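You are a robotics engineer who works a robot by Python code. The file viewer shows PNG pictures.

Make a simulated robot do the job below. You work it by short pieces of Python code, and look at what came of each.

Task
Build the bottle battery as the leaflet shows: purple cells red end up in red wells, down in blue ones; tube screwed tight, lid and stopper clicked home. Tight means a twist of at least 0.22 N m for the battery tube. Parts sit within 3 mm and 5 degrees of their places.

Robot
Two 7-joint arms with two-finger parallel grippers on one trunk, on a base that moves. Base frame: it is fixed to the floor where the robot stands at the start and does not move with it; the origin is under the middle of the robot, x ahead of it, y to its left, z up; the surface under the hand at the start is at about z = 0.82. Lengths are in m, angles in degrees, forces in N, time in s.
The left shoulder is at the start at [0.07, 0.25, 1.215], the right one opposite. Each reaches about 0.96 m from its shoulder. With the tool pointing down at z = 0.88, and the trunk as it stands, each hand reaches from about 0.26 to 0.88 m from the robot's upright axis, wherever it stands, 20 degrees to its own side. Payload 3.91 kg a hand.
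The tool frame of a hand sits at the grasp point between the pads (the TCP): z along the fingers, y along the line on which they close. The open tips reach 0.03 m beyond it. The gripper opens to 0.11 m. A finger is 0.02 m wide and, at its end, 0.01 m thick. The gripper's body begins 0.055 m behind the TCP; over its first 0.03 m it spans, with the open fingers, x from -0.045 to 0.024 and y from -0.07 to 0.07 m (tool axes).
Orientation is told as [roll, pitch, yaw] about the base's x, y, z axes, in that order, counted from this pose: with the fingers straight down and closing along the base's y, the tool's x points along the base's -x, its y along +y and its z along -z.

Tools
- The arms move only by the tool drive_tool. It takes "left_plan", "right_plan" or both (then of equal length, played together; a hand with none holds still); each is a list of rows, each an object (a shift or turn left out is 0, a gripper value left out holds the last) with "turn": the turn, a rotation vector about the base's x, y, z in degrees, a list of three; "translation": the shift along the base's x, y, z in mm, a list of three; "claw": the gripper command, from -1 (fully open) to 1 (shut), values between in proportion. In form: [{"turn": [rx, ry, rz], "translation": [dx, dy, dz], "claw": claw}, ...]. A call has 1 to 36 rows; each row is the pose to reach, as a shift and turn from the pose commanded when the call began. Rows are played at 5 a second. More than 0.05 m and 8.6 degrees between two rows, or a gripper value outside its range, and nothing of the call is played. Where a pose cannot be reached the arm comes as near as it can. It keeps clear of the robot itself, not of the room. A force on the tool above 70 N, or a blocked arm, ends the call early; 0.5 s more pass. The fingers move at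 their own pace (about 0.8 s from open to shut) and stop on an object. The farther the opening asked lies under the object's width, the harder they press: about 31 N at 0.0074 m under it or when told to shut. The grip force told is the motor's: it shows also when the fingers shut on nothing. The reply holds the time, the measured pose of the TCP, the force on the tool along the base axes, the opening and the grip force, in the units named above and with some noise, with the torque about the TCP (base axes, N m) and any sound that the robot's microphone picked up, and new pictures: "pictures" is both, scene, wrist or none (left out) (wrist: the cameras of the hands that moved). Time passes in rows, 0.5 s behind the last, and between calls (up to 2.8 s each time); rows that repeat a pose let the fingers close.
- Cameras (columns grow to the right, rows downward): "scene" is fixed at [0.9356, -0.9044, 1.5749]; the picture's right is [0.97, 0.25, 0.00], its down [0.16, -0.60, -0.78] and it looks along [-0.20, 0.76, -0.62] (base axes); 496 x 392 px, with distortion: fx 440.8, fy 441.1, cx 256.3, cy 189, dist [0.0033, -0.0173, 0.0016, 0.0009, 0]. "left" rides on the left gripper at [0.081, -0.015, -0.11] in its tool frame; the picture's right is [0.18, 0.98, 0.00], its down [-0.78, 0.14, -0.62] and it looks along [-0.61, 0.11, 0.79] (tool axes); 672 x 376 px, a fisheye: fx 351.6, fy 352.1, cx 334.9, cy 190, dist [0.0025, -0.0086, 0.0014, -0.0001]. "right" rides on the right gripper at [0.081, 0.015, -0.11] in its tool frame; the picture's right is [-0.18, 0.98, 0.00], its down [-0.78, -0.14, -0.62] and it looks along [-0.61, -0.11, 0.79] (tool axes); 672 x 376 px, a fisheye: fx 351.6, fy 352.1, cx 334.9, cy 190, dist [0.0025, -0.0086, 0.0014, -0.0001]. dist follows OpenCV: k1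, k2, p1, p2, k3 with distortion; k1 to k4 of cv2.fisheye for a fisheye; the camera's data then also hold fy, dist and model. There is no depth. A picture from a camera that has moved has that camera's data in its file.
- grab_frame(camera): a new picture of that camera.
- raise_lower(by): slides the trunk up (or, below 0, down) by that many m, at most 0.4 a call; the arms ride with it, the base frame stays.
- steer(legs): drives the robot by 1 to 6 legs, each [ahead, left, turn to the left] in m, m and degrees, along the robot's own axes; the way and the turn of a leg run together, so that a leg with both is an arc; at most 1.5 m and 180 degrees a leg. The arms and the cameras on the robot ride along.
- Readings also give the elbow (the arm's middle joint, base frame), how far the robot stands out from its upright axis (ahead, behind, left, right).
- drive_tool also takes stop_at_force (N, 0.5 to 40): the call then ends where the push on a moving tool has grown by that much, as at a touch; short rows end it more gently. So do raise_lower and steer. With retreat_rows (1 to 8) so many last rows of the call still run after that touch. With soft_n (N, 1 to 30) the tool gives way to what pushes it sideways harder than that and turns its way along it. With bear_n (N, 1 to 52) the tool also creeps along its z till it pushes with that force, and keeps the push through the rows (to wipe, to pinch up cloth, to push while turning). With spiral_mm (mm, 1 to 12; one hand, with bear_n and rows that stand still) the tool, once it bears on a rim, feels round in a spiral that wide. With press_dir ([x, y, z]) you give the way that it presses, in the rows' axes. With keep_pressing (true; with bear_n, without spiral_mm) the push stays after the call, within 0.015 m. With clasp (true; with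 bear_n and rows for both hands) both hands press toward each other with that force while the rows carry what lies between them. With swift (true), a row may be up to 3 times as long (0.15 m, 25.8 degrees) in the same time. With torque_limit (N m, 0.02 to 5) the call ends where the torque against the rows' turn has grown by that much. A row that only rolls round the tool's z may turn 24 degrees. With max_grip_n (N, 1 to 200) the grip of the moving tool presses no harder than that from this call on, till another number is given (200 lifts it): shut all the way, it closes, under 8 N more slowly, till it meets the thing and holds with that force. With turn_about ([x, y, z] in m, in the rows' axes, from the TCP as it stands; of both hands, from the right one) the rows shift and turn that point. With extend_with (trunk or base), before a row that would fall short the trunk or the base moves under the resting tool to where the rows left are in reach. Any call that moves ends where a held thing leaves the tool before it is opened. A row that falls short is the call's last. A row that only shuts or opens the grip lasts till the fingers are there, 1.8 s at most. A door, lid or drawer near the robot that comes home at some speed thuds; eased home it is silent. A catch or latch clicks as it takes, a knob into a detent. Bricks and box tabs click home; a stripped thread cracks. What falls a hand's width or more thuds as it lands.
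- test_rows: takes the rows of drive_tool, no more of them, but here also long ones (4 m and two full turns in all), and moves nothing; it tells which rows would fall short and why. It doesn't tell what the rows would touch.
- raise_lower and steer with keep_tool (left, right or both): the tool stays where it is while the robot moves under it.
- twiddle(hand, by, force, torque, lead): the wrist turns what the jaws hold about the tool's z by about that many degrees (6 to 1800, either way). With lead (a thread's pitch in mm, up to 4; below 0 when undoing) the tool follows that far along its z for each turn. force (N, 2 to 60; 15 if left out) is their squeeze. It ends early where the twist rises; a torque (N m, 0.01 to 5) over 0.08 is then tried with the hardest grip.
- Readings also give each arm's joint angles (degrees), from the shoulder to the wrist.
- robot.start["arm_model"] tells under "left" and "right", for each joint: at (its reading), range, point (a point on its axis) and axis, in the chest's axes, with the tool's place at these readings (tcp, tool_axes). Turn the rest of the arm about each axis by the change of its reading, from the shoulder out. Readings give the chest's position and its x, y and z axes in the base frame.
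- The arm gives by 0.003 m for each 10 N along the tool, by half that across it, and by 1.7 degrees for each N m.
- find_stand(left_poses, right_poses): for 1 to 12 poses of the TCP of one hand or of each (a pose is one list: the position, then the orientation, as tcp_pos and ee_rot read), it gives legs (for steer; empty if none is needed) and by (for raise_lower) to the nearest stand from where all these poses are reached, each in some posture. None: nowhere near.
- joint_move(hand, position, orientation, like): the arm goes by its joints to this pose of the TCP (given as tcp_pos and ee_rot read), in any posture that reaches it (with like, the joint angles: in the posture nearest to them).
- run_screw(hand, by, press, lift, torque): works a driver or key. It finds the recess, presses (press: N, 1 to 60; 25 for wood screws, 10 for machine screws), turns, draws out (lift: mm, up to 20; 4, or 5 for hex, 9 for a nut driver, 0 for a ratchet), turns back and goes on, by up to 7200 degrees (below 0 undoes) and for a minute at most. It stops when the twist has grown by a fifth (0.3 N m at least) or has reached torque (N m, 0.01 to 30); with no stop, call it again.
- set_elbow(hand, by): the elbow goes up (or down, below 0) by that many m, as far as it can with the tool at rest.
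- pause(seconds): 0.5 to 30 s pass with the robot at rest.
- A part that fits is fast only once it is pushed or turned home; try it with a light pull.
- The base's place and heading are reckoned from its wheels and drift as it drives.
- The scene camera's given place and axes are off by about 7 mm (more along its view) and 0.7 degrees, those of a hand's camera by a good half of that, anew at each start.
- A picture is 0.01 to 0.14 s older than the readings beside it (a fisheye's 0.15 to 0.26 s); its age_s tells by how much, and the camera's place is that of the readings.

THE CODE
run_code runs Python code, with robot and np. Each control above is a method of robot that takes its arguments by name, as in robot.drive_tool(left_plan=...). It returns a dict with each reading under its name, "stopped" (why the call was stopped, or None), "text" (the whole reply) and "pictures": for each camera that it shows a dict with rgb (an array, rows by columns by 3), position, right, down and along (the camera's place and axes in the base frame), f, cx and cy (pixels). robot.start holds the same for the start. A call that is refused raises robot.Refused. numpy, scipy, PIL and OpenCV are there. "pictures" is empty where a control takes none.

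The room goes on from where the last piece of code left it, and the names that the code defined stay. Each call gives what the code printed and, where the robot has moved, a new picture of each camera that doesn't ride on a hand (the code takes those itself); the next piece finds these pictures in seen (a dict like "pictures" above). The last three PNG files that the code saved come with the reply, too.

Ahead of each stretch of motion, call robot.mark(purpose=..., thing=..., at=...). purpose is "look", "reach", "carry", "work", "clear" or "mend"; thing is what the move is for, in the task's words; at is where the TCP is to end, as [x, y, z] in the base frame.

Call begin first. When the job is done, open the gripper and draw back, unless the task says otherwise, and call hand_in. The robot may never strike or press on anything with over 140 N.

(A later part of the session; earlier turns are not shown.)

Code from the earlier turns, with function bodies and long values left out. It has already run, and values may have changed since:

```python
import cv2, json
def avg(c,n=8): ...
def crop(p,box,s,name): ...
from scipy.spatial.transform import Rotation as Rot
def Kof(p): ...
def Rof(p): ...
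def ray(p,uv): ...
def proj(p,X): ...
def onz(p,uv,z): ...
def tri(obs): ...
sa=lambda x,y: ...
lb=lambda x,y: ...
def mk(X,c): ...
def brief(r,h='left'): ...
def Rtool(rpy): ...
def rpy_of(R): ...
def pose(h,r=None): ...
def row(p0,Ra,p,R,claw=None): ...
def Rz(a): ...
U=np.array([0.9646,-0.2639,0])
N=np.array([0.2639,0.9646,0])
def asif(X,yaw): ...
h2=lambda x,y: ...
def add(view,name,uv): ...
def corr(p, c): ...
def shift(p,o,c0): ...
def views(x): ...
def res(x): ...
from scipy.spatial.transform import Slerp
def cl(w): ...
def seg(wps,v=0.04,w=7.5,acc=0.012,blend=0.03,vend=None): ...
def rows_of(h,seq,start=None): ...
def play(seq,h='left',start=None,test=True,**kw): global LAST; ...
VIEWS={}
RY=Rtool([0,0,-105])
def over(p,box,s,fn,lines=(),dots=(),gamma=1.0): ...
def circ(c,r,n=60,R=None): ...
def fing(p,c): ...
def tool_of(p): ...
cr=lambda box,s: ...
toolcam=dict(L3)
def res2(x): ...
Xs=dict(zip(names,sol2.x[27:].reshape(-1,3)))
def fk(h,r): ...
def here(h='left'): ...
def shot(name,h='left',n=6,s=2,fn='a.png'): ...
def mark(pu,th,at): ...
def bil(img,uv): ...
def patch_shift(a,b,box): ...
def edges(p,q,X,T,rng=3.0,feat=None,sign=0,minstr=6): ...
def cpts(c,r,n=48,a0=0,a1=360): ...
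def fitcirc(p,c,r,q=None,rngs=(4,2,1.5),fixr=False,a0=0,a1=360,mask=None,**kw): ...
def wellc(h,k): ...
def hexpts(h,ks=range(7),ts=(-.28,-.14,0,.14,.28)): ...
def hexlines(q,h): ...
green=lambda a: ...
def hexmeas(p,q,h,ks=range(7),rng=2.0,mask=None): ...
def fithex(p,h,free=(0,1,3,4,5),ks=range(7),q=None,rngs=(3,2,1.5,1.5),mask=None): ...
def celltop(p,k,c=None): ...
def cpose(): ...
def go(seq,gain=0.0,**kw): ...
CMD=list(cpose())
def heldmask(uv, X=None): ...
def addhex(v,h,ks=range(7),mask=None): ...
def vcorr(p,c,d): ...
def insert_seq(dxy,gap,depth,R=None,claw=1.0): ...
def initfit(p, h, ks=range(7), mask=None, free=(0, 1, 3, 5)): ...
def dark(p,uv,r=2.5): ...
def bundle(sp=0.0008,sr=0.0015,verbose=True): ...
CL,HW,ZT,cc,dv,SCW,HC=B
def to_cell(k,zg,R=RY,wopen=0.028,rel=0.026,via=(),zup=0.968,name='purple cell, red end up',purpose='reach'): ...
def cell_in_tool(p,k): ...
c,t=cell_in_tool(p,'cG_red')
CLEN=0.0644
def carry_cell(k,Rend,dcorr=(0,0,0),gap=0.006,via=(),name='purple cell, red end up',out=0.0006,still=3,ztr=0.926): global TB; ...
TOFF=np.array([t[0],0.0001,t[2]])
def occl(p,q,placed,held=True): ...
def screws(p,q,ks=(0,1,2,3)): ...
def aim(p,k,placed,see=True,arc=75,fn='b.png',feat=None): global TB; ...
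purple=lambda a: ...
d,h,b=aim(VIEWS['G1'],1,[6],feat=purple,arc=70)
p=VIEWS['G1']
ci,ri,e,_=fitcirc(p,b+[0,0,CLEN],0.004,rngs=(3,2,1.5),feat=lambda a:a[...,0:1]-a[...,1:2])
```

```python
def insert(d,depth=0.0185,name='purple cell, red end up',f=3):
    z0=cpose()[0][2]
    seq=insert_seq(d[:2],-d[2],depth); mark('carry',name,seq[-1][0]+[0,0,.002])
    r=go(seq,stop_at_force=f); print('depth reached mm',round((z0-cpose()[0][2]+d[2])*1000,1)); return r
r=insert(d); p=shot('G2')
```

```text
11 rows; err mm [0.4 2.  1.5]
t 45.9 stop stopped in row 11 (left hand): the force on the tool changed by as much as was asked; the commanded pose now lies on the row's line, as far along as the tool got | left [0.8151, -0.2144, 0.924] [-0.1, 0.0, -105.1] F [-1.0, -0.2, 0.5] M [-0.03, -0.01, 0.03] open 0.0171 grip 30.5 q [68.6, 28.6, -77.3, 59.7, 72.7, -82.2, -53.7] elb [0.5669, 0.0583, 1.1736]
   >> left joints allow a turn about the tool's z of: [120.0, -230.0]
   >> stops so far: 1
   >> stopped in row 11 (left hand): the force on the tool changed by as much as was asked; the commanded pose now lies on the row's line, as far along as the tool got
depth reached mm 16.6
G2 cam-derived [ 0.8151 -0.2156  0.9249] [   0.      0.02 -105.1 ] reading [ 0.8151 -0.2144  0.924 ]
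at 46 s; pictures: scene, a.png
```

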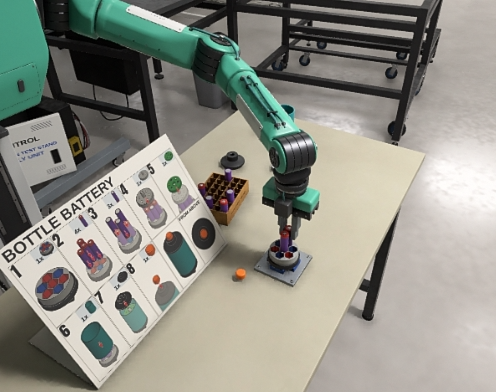

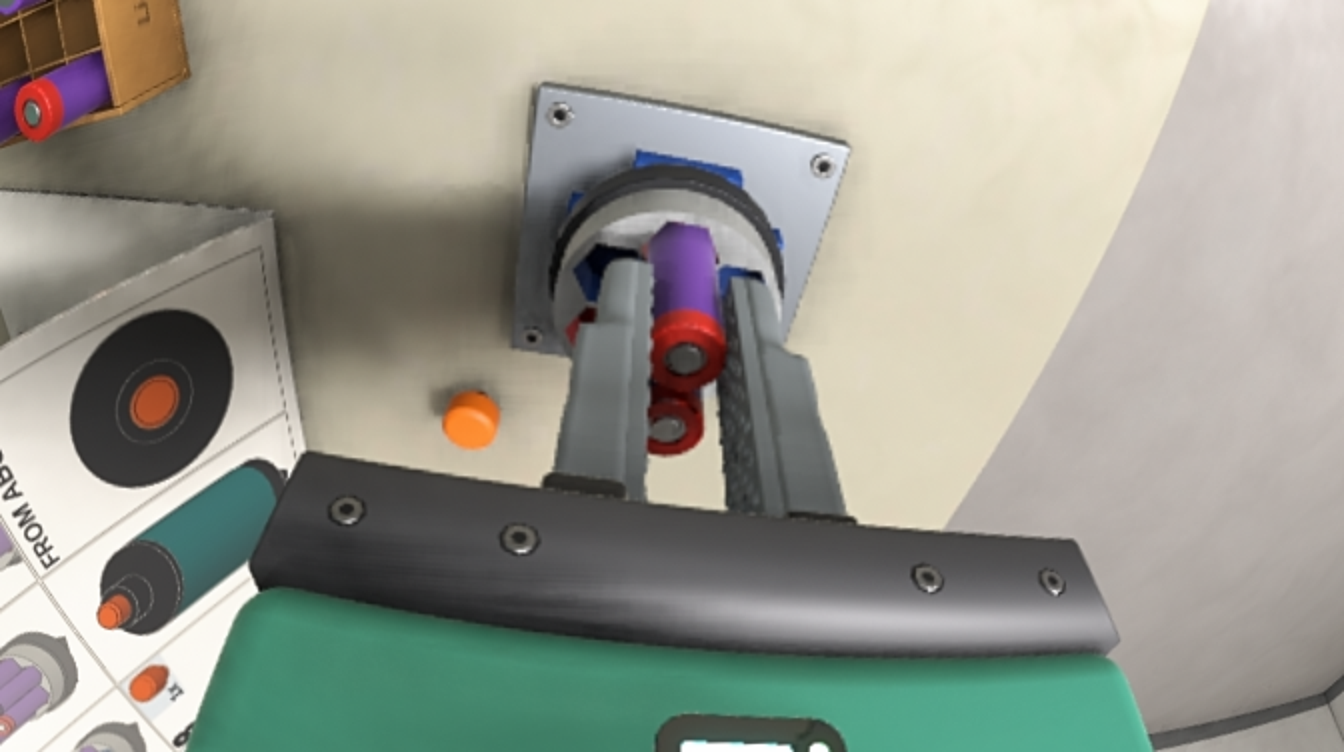

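```python
def to_cell(k,zg,R=RY,wopen=0.028,rel=0.026,via=(),zup=0.968,name='purple cell, red end up',purpose='reach',still=2,prev='purple cell, red end up'):
    a=CMD[0].copy(); Ra=CMD[1]; c=Xs[k]; g=np.array([c[0],c[1],zg])
    up=np.array([a[0],a[1],max(zup,a[2]+0.02)])
    seq=[(a,Ra,cl(rel))]+seg([(a,Ra,cl(rel)),(up,Ra,cl(rel))]+[(v[0],v[1],cl(wopen)) for v in via]+[([g[0],g[1],0.968],R,cl(wopen)),(g,R,cl(wopen))],v=0.035,acc=0.006,blend=[0,.014]+[.04]*len(via)+[.035,0])
    seq+=[seq[-1]]*still
    mark(purpose,name,g)
    return go(seq)
def look_cell(nm,k):
    global TOFF
    p=shot(nm); c,t=cell_in_tool(p,k); q=corr(p,CL)
    over(p,(280,110,420,230),8,'b.png',[(proj(q,circ(c,0.0045)),'cyan'),(proj(q,circ(c,0.0091)),'cyan')],gamma=.7)
    return p,c,t
r=to_cell('cC_red',0.896)
p,c,t=look_cell('C0','cC_red')
```

```text
17 rows; err mm [-0.5 -0.7 -1. ]
t 49.4 stop None | left [0.636, -0.134, 0.895] [0.1, 0.0, -105.0] F [-0.2, -0.2, 0.9] M [0.01, 0.03, 0.0] open 0.0279 grip 0.0 q [57.8, 50.4, -79.7, 102.8, 66.7, -80.0, -31.3] elb [0.5116, 0.2138, 1.1579]
   >> left joints allow a turn about the tool's z of: [140.0, -230.0]
   >> stops so far: 1
  C err mm [-0.1 -0.3  0.4] deg [-0.21 -0.12  0.01]
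C0 cam-derived [ 0.6364 -0.1336  0.8964] [   0.17   -0.17 -104.99] reading [ 0.636 -0.134  0.895]
cC_red at [ 0.6364 -0.1329  0.8881] 0.0036 0.09 in tool [ 0.71 -0.18  8.32]
at 49 s; pictures: scene, a.png, b.png
```

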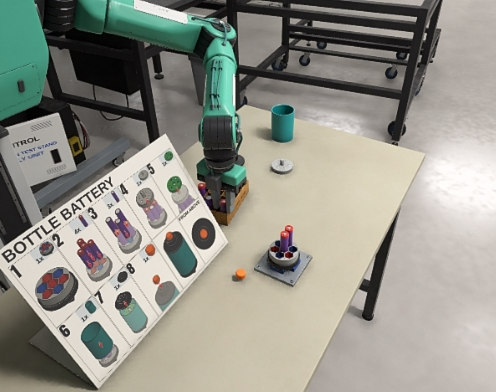

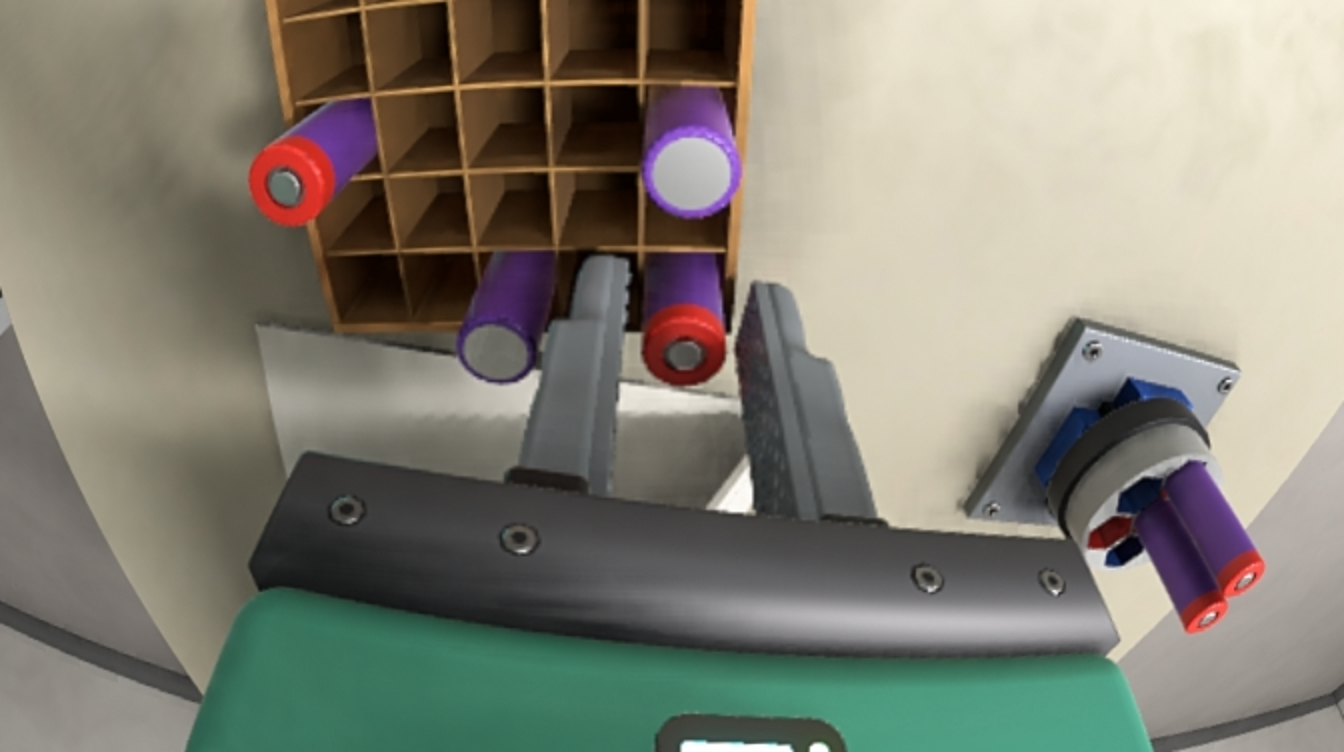

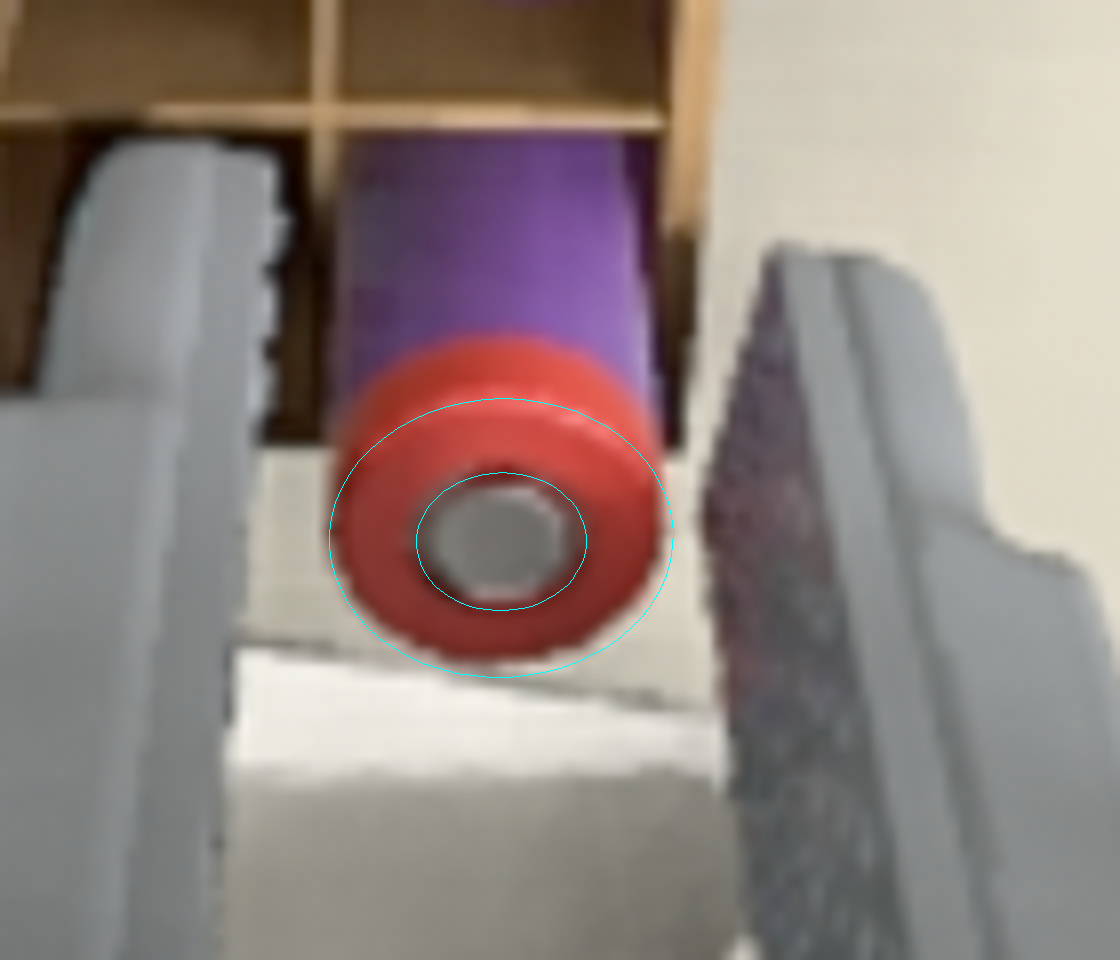

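```python
def seg(wps,v=0.035,w=7.5,acc=0.007,blend=0.03,alat=0.012,v0=0.0):
    Pn=np.array([x[0] for x in wps],float); n=len(Pn)
    sl=Slerp(np.arange(n),Rot.from_matrix([x[1] for x in wps])); cs=[x[2] for x in wps]
    L=np.linalg.norm(np.diff(Pn,axis=0),axis=1); bl=blend if hasattr(blend,'__len__') else [blend]*n
    ts=[];ps=[]; lin=lambda t:np.array([np.interp(t,np.arange(n),Pn[:,k]) for k in range(3)]); t0=0
    for i in range(1,n):
        if i<n-1:
            a=i-min(bl[i]/max(L[i-1],1e-6),0.5 if i>1 else 0.9); b=i+min(bl[i]/max(L[i],1e-6),0.5 if i<n-2 else 0.9); a=max(a,t0)
        else: a=b=i
        if a>t0+1e-9 or i==n-1:
            for t in np.linspace(t0,a,60,endpoint=(i==n-1)): ts.append(t);ps.append(lin(t))
        if i<n-1:
            for s in np.linspace(0,1,40,endpoint=False):
                ts.append((1-s)**2*a+2*s*(1-s)*i+s*s*b); ps.append((1-s)**2*lin(a)+2*s*(1-s)*Pn[i]+s*s*lin(b))
        t0=b
    ts=np.clip(np.array(ts),0,n-1);ps=np.array(ps);Rs=sl(ts)
    dp=np.diff(ps,axis=0); dl=np.linalg.norm(dp,axis=1)+1e-12
    ds=np.maximum(dl,np.degrees((Rs[1:]*Rs[:-1].inv()).magnitude())/w*v)+1e-9
    vel=dp/ds[:,None]; kap=np.linalg.norm(np.diff(dp/dl[:,None],axis=0),axis=1)*(dl/ds)[1:]/((ds[1:]+ds[:-1])/2)
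    vv=np.r_[max(v0,1e-4),np.minimum(v,np.sqrt(alat/(kap+1e-9))),1e-4]
    for i in range(1,len(vv)): vv[i]=min(vv[i],np.sqrt(vv[i-1]**2+2*acc*ds[i-1]))
    for i in range(len(vv)-2,-1,-1): vv[i]=min(vv[i],np.sqrt(vv[i+1]**2+2*acc*ds[i]))
    T=np.r_[0,np.cumsum(ds/((vv[1:]+vv[:-1])/2))]; m=max(1,int(np.ceil(T[-1]))); out=[]
    for k in range(1,m+1):
        tt=T[-1]*k/m; t=np.interp(tt,T,ts); p=np.array([np.interp(tt,T,ps[:,j]) for j in range(3)])
        i=min(int(t),n-2); c=None
        if cs[i+1] is not None: c=cs[i+1] if cs[i] is None else cs[i]+(cs[i+1]-cs[i])*(t-i)
        out.append((p,sl(min(t,n-1)).as_matrix(),c))
    return out
def UN(u,n,z): return u*U+n*N+[0,0,z]
def carry_cell(k,Rend,dcorr=(0,0,0),gap=0.006,via=(),name='purple cell, red end up',out=0.0004,still=3,ztr=0.930):
    global TB
    a=CMD[0]+np.array(dcorr); Ra=CMD[1]; m=cpose()
    bot=np.array([*(m[0]+dcorr+m[1]@TOFF)[:2],ZT-CLEN]); TB=m[1].T@(bot-m[0]-dcorr); print('bottom in tool',TB)
    w=wellc(HW,k); o=(w-HW[:3]); o/=np.linalg.norm(o); tcp=lambda b,R:b-R@TB
    s1=([(a,Ra,None)] if np.linalg.norm(dcorr)>2e-4 else [])+[(a,Ra,1.0)]+[(a+[0,0,z],Ra,1.0) for z in(.002,.006,.012,.019,.027,.036)]
    dz=ztr-(ZT-CLEN); zt=a[2]+dz
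    wp=[(a+[0,0,.036],Ra,1.0),(a+[0,0,dz],Ra,1.0)]+[([v[0][0],v[0][1],zt],v[1],1.0) for v in via]+[(tcp(np.array([*(w+o*.003)[:2],ztr]),Rend),Rend,1.0),(tcp(w+o*out+[0,0,gap],Rend),Rend,1.0)]
    s2=seg(wp,blend=[0,.035]+[.04]*len(via)+[.016,0],v0=0.009); s2+=[s2[-1]]*still
    mark('carry',name,s2[-1][0])
    if len(s1)+len(s2)>36:
        s2=seg(wp,blend=[0,.035]+[.04]*len(via)+[.016,0],v0=0.0); s2+=[s2[-1]]*still
        r=go(s1)
        if r['stopped']: return r
        return go(s2)
    return go(s1+s2)
TOFF=np.array([t[0],0.0001,t[2]])
R46=Rtool([0,0,-46])
r=carry_cell(5,R46,via=[(UN(0.70,0.035,1),Rtool([0,0,-95]))])
p=shot('C1')
ci,ri,e,_=fitcirc(p,p['ctcp']+p['cRt']@(TB-[0,0,CLEN]),0.004,rngs=(3,2,1.5),feat=lambda a:a[...,0:1]-a[...,1:2]); print('button',ci,ri,e,(p['cRt'].T@(ci-p['ctcp'])*1000).round(1))
d,h,b=aim(p,5,[6,1],see=False)
```

```text
bottom in tool [ 0.0009 -0.0001  0.0727]
29 rows; err mm [-0.4 -0.4 -1.2]
t 55.6 stop None | left [0.8242, -0.2523, 0.9453] [-0.1, 0.2, -45.7] F [0.3, 0.7, 0.0] M [-0.03, -0.02, -0.02] open 0.0167 grip 31.4 q [69.0, 22.9, -71.9, 54.1, 68.9, -86.2, 4.4] elb [0.5689, 0.02, 1.1698]
   >> left joints allow a turn about the tool's z of: [170.0, -170.0]
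   >> stops so far: 1
  C err mm [-0.3 -0.6 -1.4] deg [-0.01  0.25  0.34]
C1 cam-derived [ 0.8243 -0.2525  0.9451] [ -0.19   0.17 -45.66] reading [ 0.8242 -0.2523  0.9453]
button [ 0.8238 -0.2518  0.9368] 0.004592682113880514 0.0590775451682719 [0.8 0.2 8.3]
holder [ 0.8098 -0.2358] d [0.3 0.5] 0.2 67
screws {1: [0.2, 0.2], 2: [0.6, 0.1], 3: [0.2, 0.5]}
shift mm [ 0.73  1.4  -4.6 ]
at 56 s; pictures: scene, a.png, b.png
```

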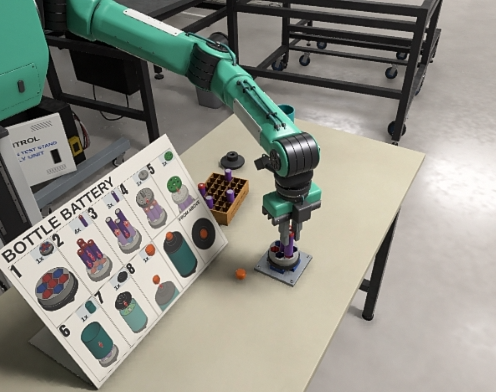

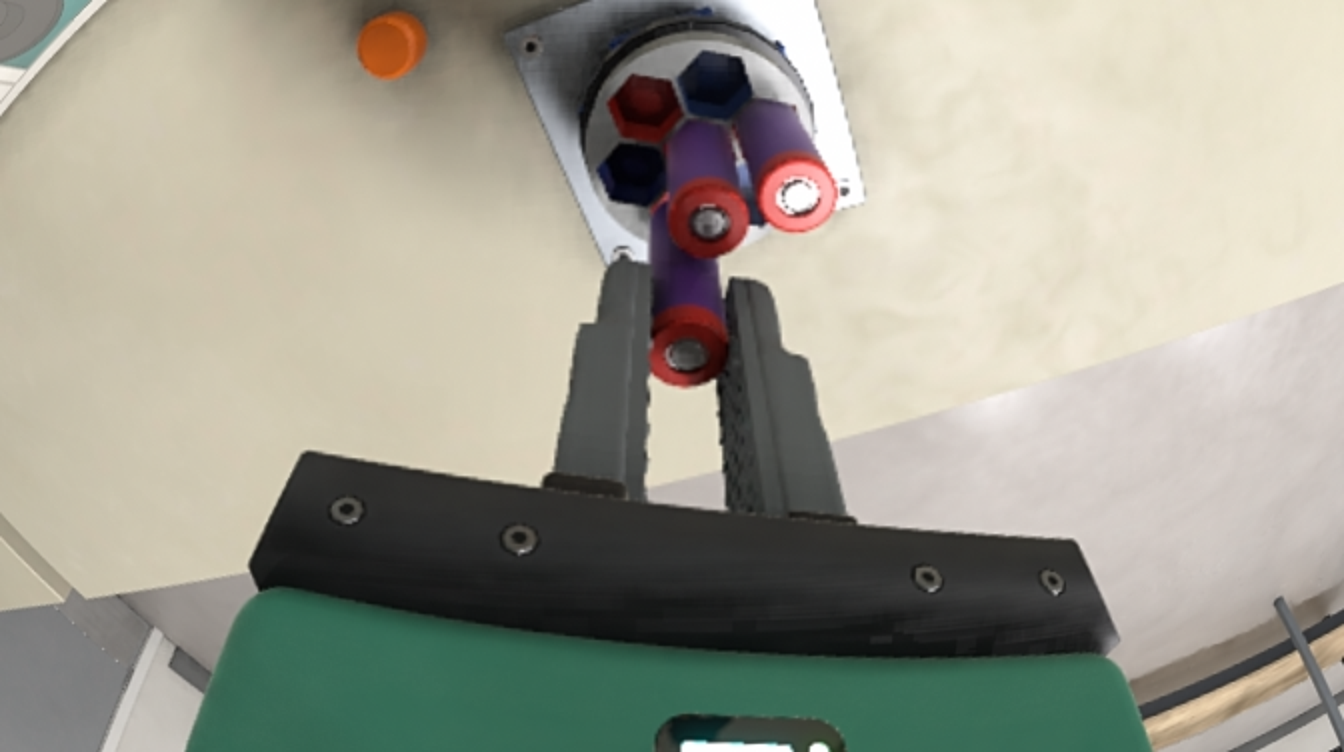

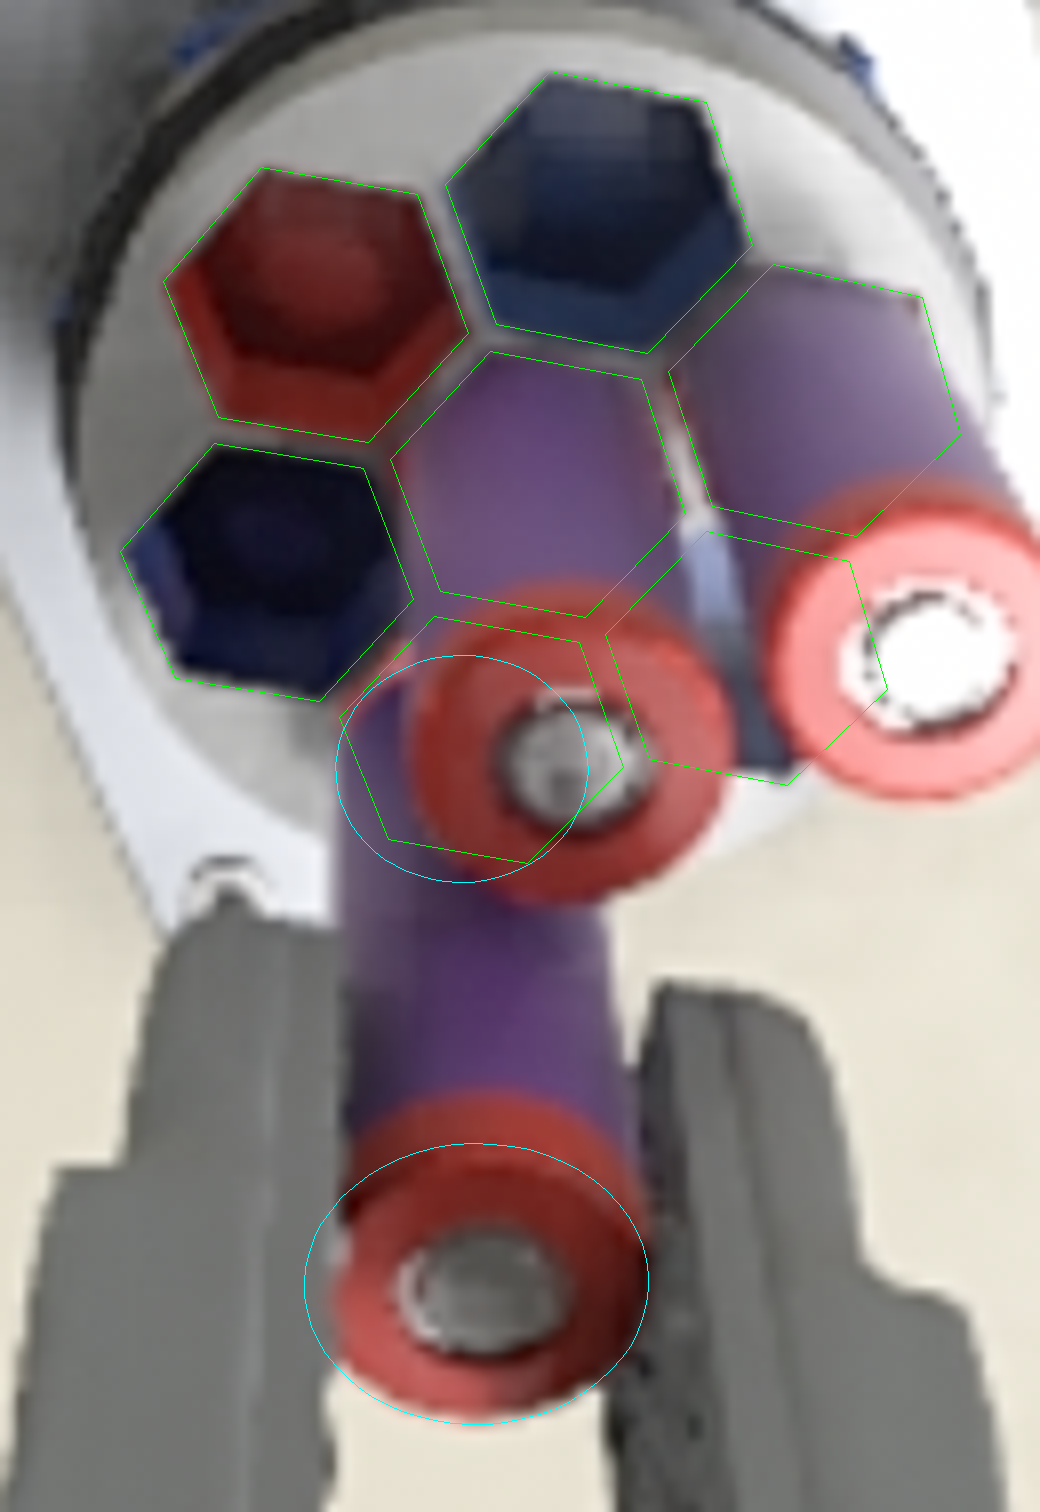

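```python
q=corr(p,CL); hz,e,n=fithex(p,h,free=(0,1,2,5),ks=[0,2,3,4],mask=occl(p,q,[6,1]),rngs=(1.5,1.5)); print(hz,e,n)
d2=wellc(hz,5)-b; print(d2*1000)
dd=(d+d2)/2+p['cRt']@[0,-0.0001,0]
r=insert(dd); p=shot('C2')
```

```text
[ 0.8104 -0.2362  0.8654 14.048   0.0204  0.0187] 0.1377510383163329 69
[ 1.328   0.9844 -6.9843]
11 rows; err mm [-0.6  0.6  1.1]
t 58.4 stop stopped in row 11 (left hand): the force on the tool changed by as much as was asked; the commanded pose now lies on the row's line, as far along as the tool got | left [0.825, -0.2502, 0.9233] [-0.1, 0.2, -45.7] F [-0.5, -0.1, 0.8] M [0.02, -0.02, 0.0] open 0.0167 grip 31.2 q [67.6, 22.0, -71.9, 51.9, 68.1, -84.3, 3.2] elb [0.5636, 0.0159, 1.1624]
   >> left joints allow a turn about the tool's z of: [170.0, -170.0]
   >> stops so far: 1
   >> stopped in row 11 (left hand): the force on the tool changed by as much as was asked; the commanded pose now lies on the row's line, as far along as the tool got
depth reached mm 15.3
C2 cam-derived [ 0.8249 -0.2511  0.924 ] [ -0.1    0.11 -45.67] reading [ 0.825  -0.2502  0.9233]
at 58 s; pictures: scene, a.png
```

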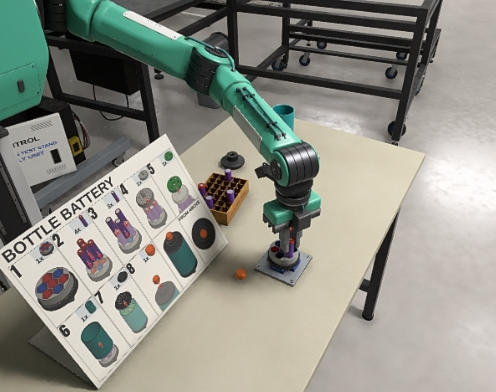

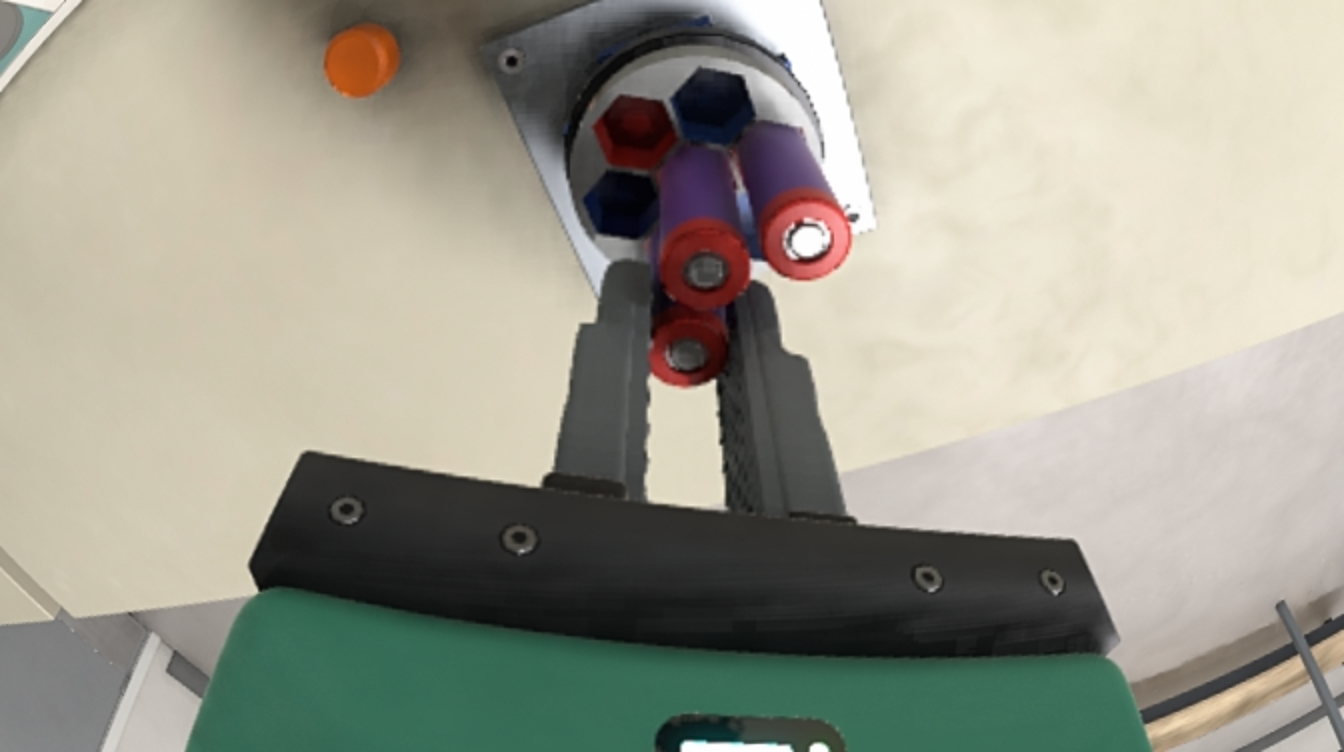

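```python
R75=Rtool([0,0,-75])
print(celltop(VIEWS['C0'],'cA_red'),celltop(VIEWS['C0'],'cB_neg'),celltop(VIEWS['C0'],'cD_neg'),celltop(VIEWS['G0'],'cF_neg'))
r=to_cell('cA_red',0.896,R=R75,via=[(UN(0.71,0.075,0.97),Rtool([0,0,-68]))])
p,c,t=look_cell('A0','cA_red')
```

```text
(array([ 0.5598, -0.0843,  0.8881]), np.float64(0.0036807982863464846), 0.08950645341250899) (array([ 0.5957, -0.1294,  0.8881]), np.float64(0.0077885919880206584), 0.17734231819610013) (array([ 0.6404, -0.0925,  0.8881]), np.float64(0.007174113450808636), 0.054464497015279355) (array([ 0.6079, -0.0063,  0.8881]), np.float64(0.007142823052229957), 0.04311384885120244)
24 rows; err mm [ 0.3  0.6 -0.4]
t 63.4 stop None | left [0.56, -0.0827, 0.8956] [-0.1, -0.1, -75.2] F [-0.2, 0.0, 0.0] M [-0.01, -0.01, 0.01] open 0.0275 grip 0.0 q [49.1, 59.8, -75.7, 117.5, 62.2, -80.1, 3.6] elb [0.4668, 0.2738, 1.1566]
   >> left joints allow a turn about the tool's z of: [180.0, -200.0]
   >> stops so far: 1
  C err mm [ 0.4 -0.5  0.7] deg [-0.22  0.15 -0.26]
A0 cam-derived [ 0.56   -0.0838  0.8967] [ -0.2   -0.18 -75.26] reading [ 0.56   -0.0827  0.8956]
cA_red at [ 0.56   -0.0839  0.8881] 0.0036 0.14 in tool [-0.06 -0.05  8.64]
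at 63 s; pictures: scene, a.png, b.png
```

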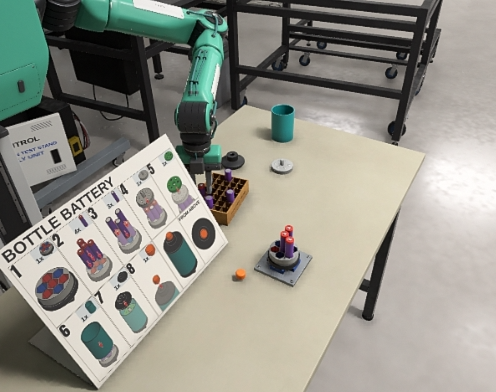

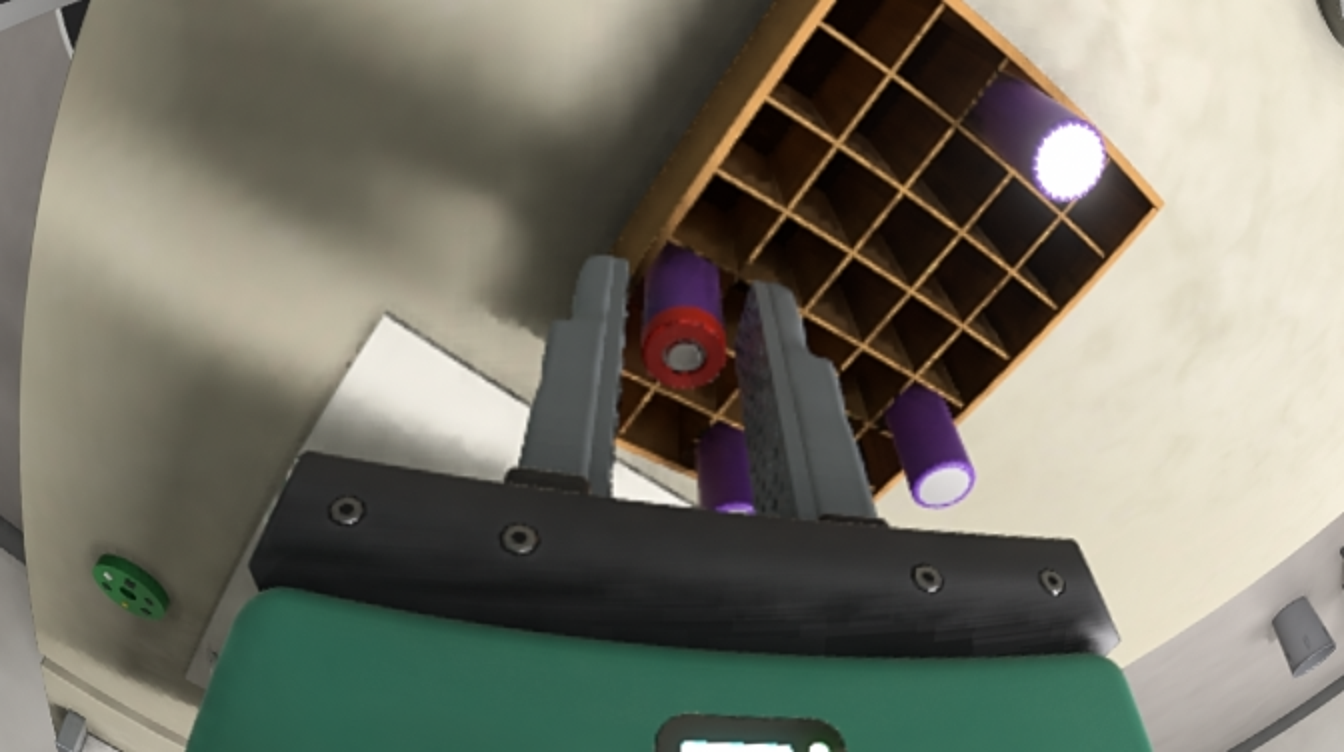

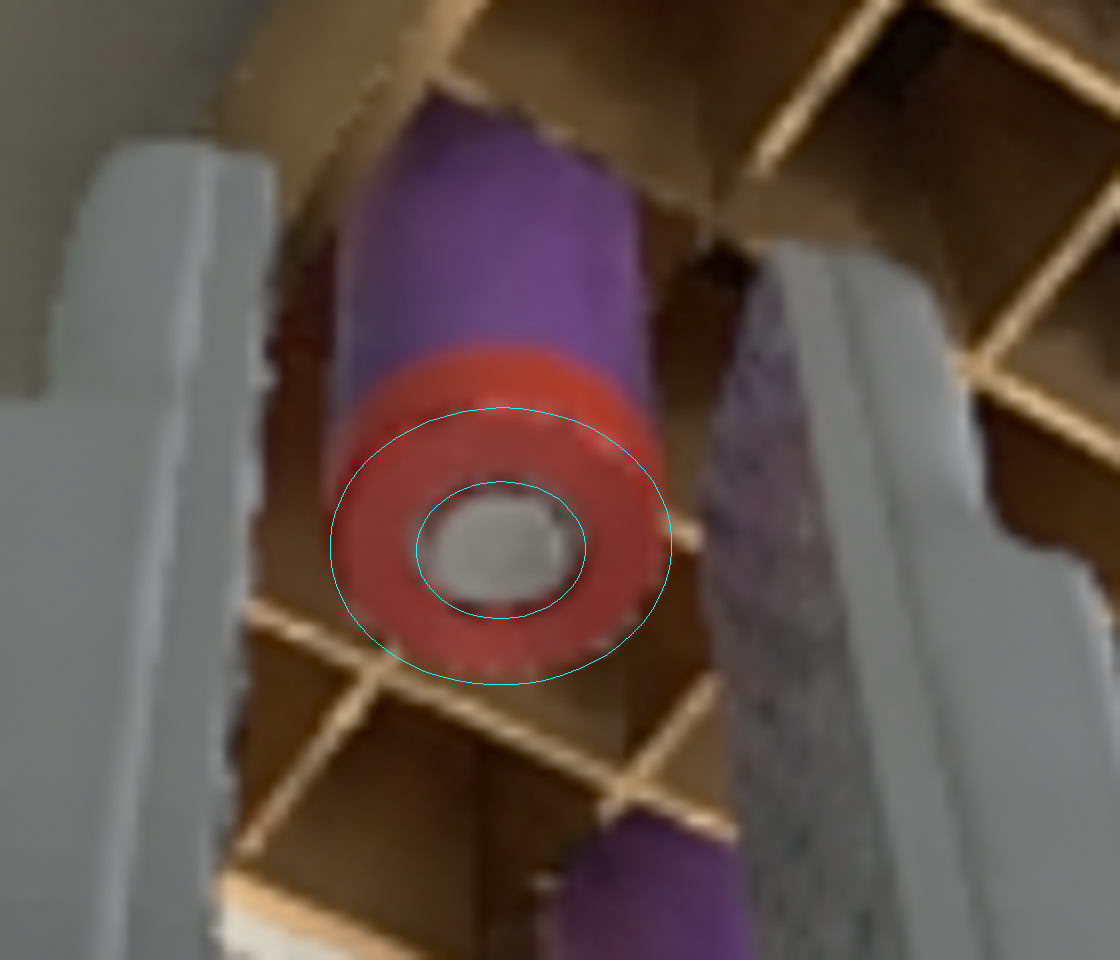

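```python
TOFF=np.array([t[0],0.0001,t[2]])
R12=Rtool([0,0,12])
r=carry_cell(3,R12,via=[(UN(0.68,0.075,1),Rtool([0,0,-50]))])
p=shot('A1')
ci,ri,e,_=fitcirc(p,p['ctcp']+p['cRt']@(TB-[0,0,CLEN]),0.004,rngs=(3,2,1.5),feat=lambda a:a[...,0:1]-a[...,1:2]); print('button',ci,ri,e,(p['cRt'].T@(ci-p['ctcp'])*1000).round(1))
d,h,b=aim(p,3,[6,1,5],feat=purple,arc=70)
```

```text
bottom in tool [0.0001 0.0003 0.073 ]
32 rows; err mm [ 0.1 -1.1  1.3]
t 70.1 stop None | left [0.7896, -0.2428, 0.9481] [0.1, -0.1, 11.8] F [0.2, 0.6, 0.1] M [0.0, 0.02, 0.01] open 0.0167 grip 31.1 q [64.0, 26.9, -66.1, 65.7, 64.3, -90.3, 66.8] elb [0.5567, 0.0541, 1.1443]
   >> left joints allow a turn about the tool's z of: [240.0, -110.0]
   >> stops so far: 1
  C err mm [ 0.5 -0.9  1.8] deg [ 0.05 -0.02 -0.28]
A1 cam-derived [ 0.79   -0.2426  0.9487] [ 0.04 -0.03 11.72] reading [ 0.7896 -0.2428  0.9481]
button [ 0.7902 -0.2424  0.94  ] 0.004631025623823666 0.07573759127762428 [-0.2  0.2  8.6]
holder [ 0.811  -0.2355] d [1.6 0.9] 0.2 33
screws {0: [1.8, 0.7], 1: [-5.9, -1.5], 2: [1.5, 0.6], 3: [2.2, 0.6]}
bottom [ 0.7904 -0.2425  0.8756] 0.05 60 tool [-0.3 -0.1 73. ] was [ 0.1  0.3 73. ]
shift mm [ 0.89  2.08 -7.81]
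at 70 s; pictures: scene, a.png, b.png
```

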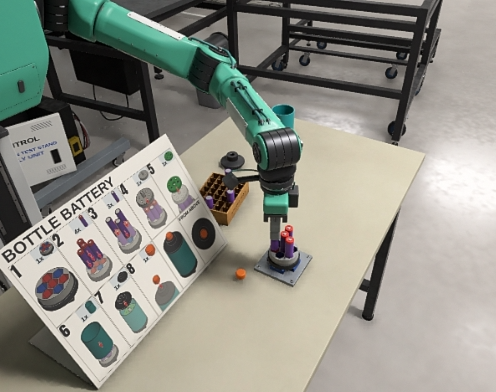

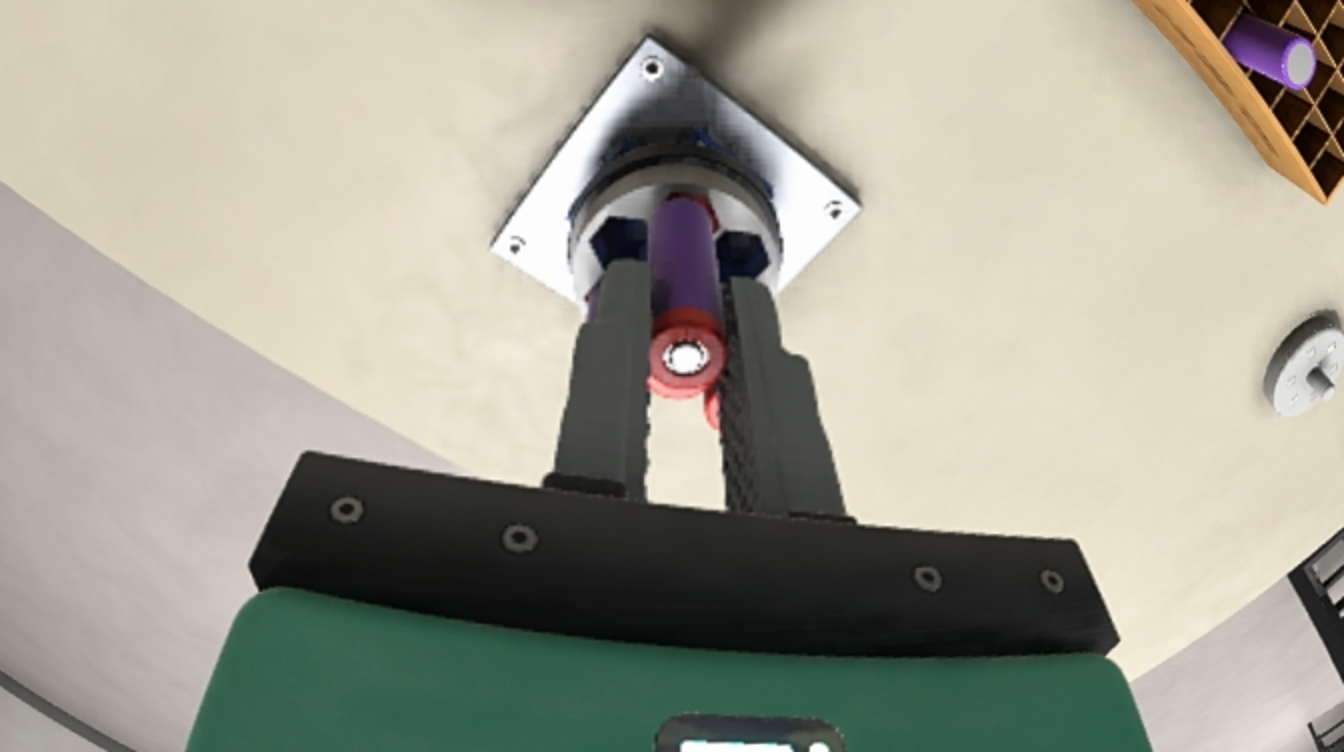

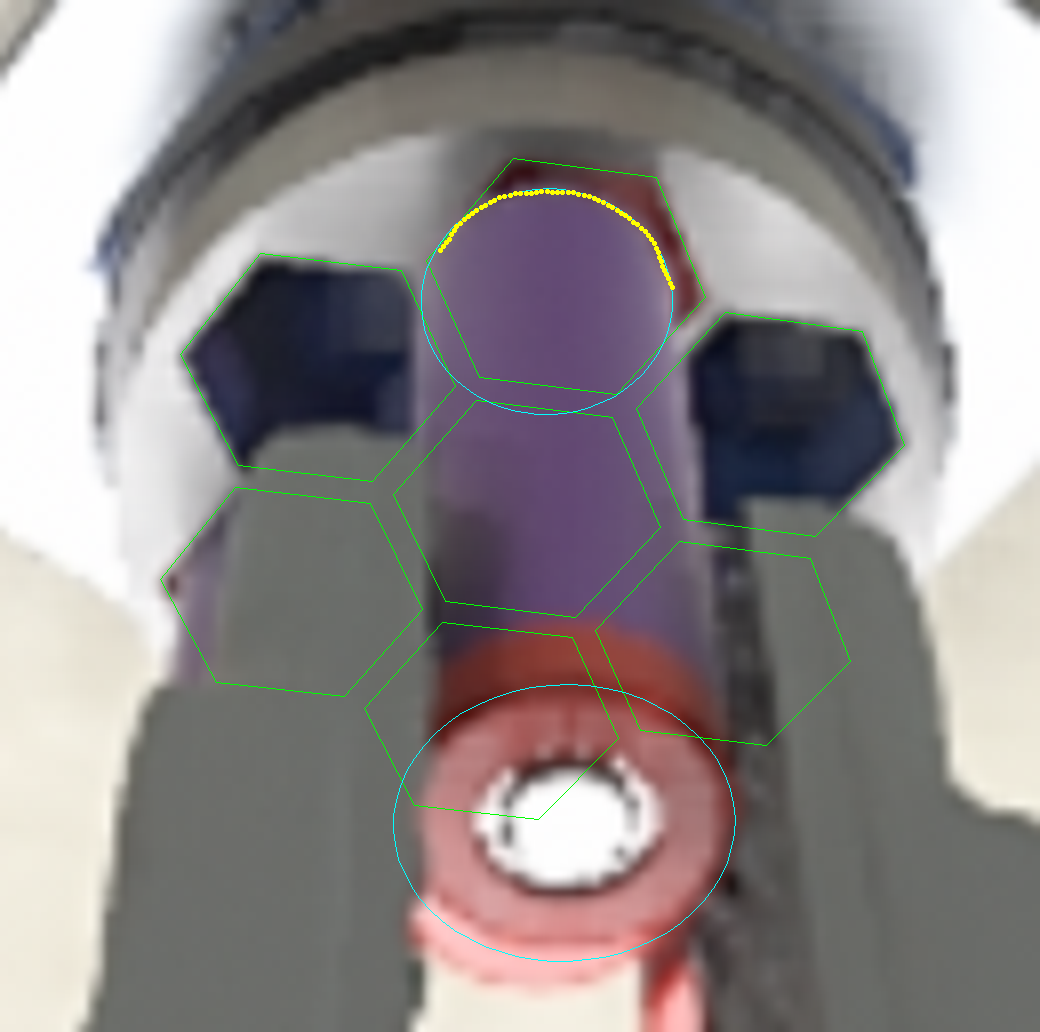

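```python
r=insert(d+np.array([-0.00015,0,0.0003])); p=shot('A2')
```

```text
11 rows; err mm [ 0.7 -0.2  2.9]
t 73.0 stop stopped in row 11 (left hand): the force on the tool changed by as much as was asked; the commanded pose now lies on the row's line, as far along as the tool got | left [0.7909, -0.2398, 0.9237] [0.1, 0.0, 11.8] F [-0.9, 0.3, 0.9] M [0.02, 0.04, 0.01] open 0.0167 grip 30.4 q [62.9, 26.4, -67.3, 63.6, 64.2, -87.6, 65.9] elb [0.5563, 0.0499, 1.1405]
   >> left joints allow a turn about the tool's z of: [240.0, -110.0]
   >> stops so far: 1
   >> stopped in row 11 (left hand): the force on the tool changed by as much as was asked; the commanded pose now lies on the row's line, as far along as the tool got
depth reached mm 16.0
A2 cam-derived [ 0.7911 -0.2396  0.9251] [ 0.1   0.09 11.65] reading [ 0.7909 -0.2398  0.9237]
at 73 s; pictures: scene, a.png
```

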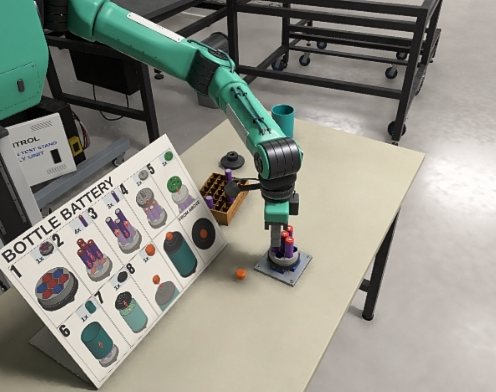

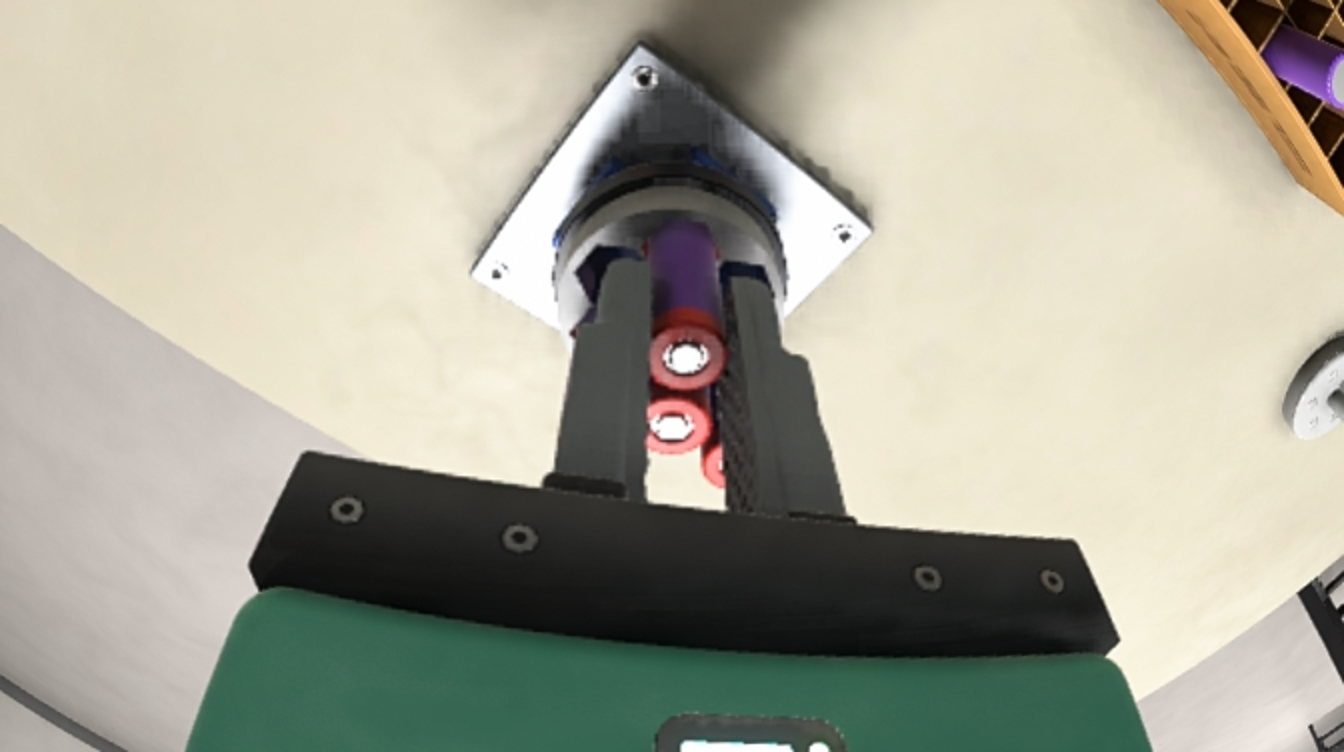

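```python
Xs['cD_neg']=np.array([0.6404,-0.0925,ZT]); Xs['cB_neg']=np.array([0.5958,-0.1294,ZT]); Xs['cF_neg']=np.array([0.6080,-0.0071,ZT])
r=to_cell('cD_neg',0.9085,via=[(UN(0.72,0.06,0.97),Rtool([0,0,-70]))],name='purple cell, red end down')
p,c,t=look_cell('D0','cD_neg')
```

```text
30 rows; err mm [-0.7  1.  -1.2]
t 79.4 stop None | left [0.6397, -0.0915, 0.9073] [0.0, -0.3, -104.7] F [0.1, -0.1, -0.4] M [0.0, 0.0, 0.01] open 0.0281 grip 0.0 q [55.6, 55.9, -76.3, 104.8, 67.9, -80.0, -35.0] elb [0.4899, 0.2431, 1.1689]
   >> left joints allow a turn about the tool's z of: [140.0, -230.0]
   >> stops so far: 1
  C err mm [ 0.7  1.  -1.7] deg [-0.32  0.26  0.34]
D0 cam-derived [ 0.6411 -0.0915  0.9068] [  -0.17   -0.37 -104.66] reading [ 0.6397 -0.0915  0.9073]
cD_neg at [ 0.6409 -0.0927  0.8881] 0.0083 0.17 in tool [-1.14  0.11 18.73]
at 79 s; pictures: scene, a.png, b.png
```

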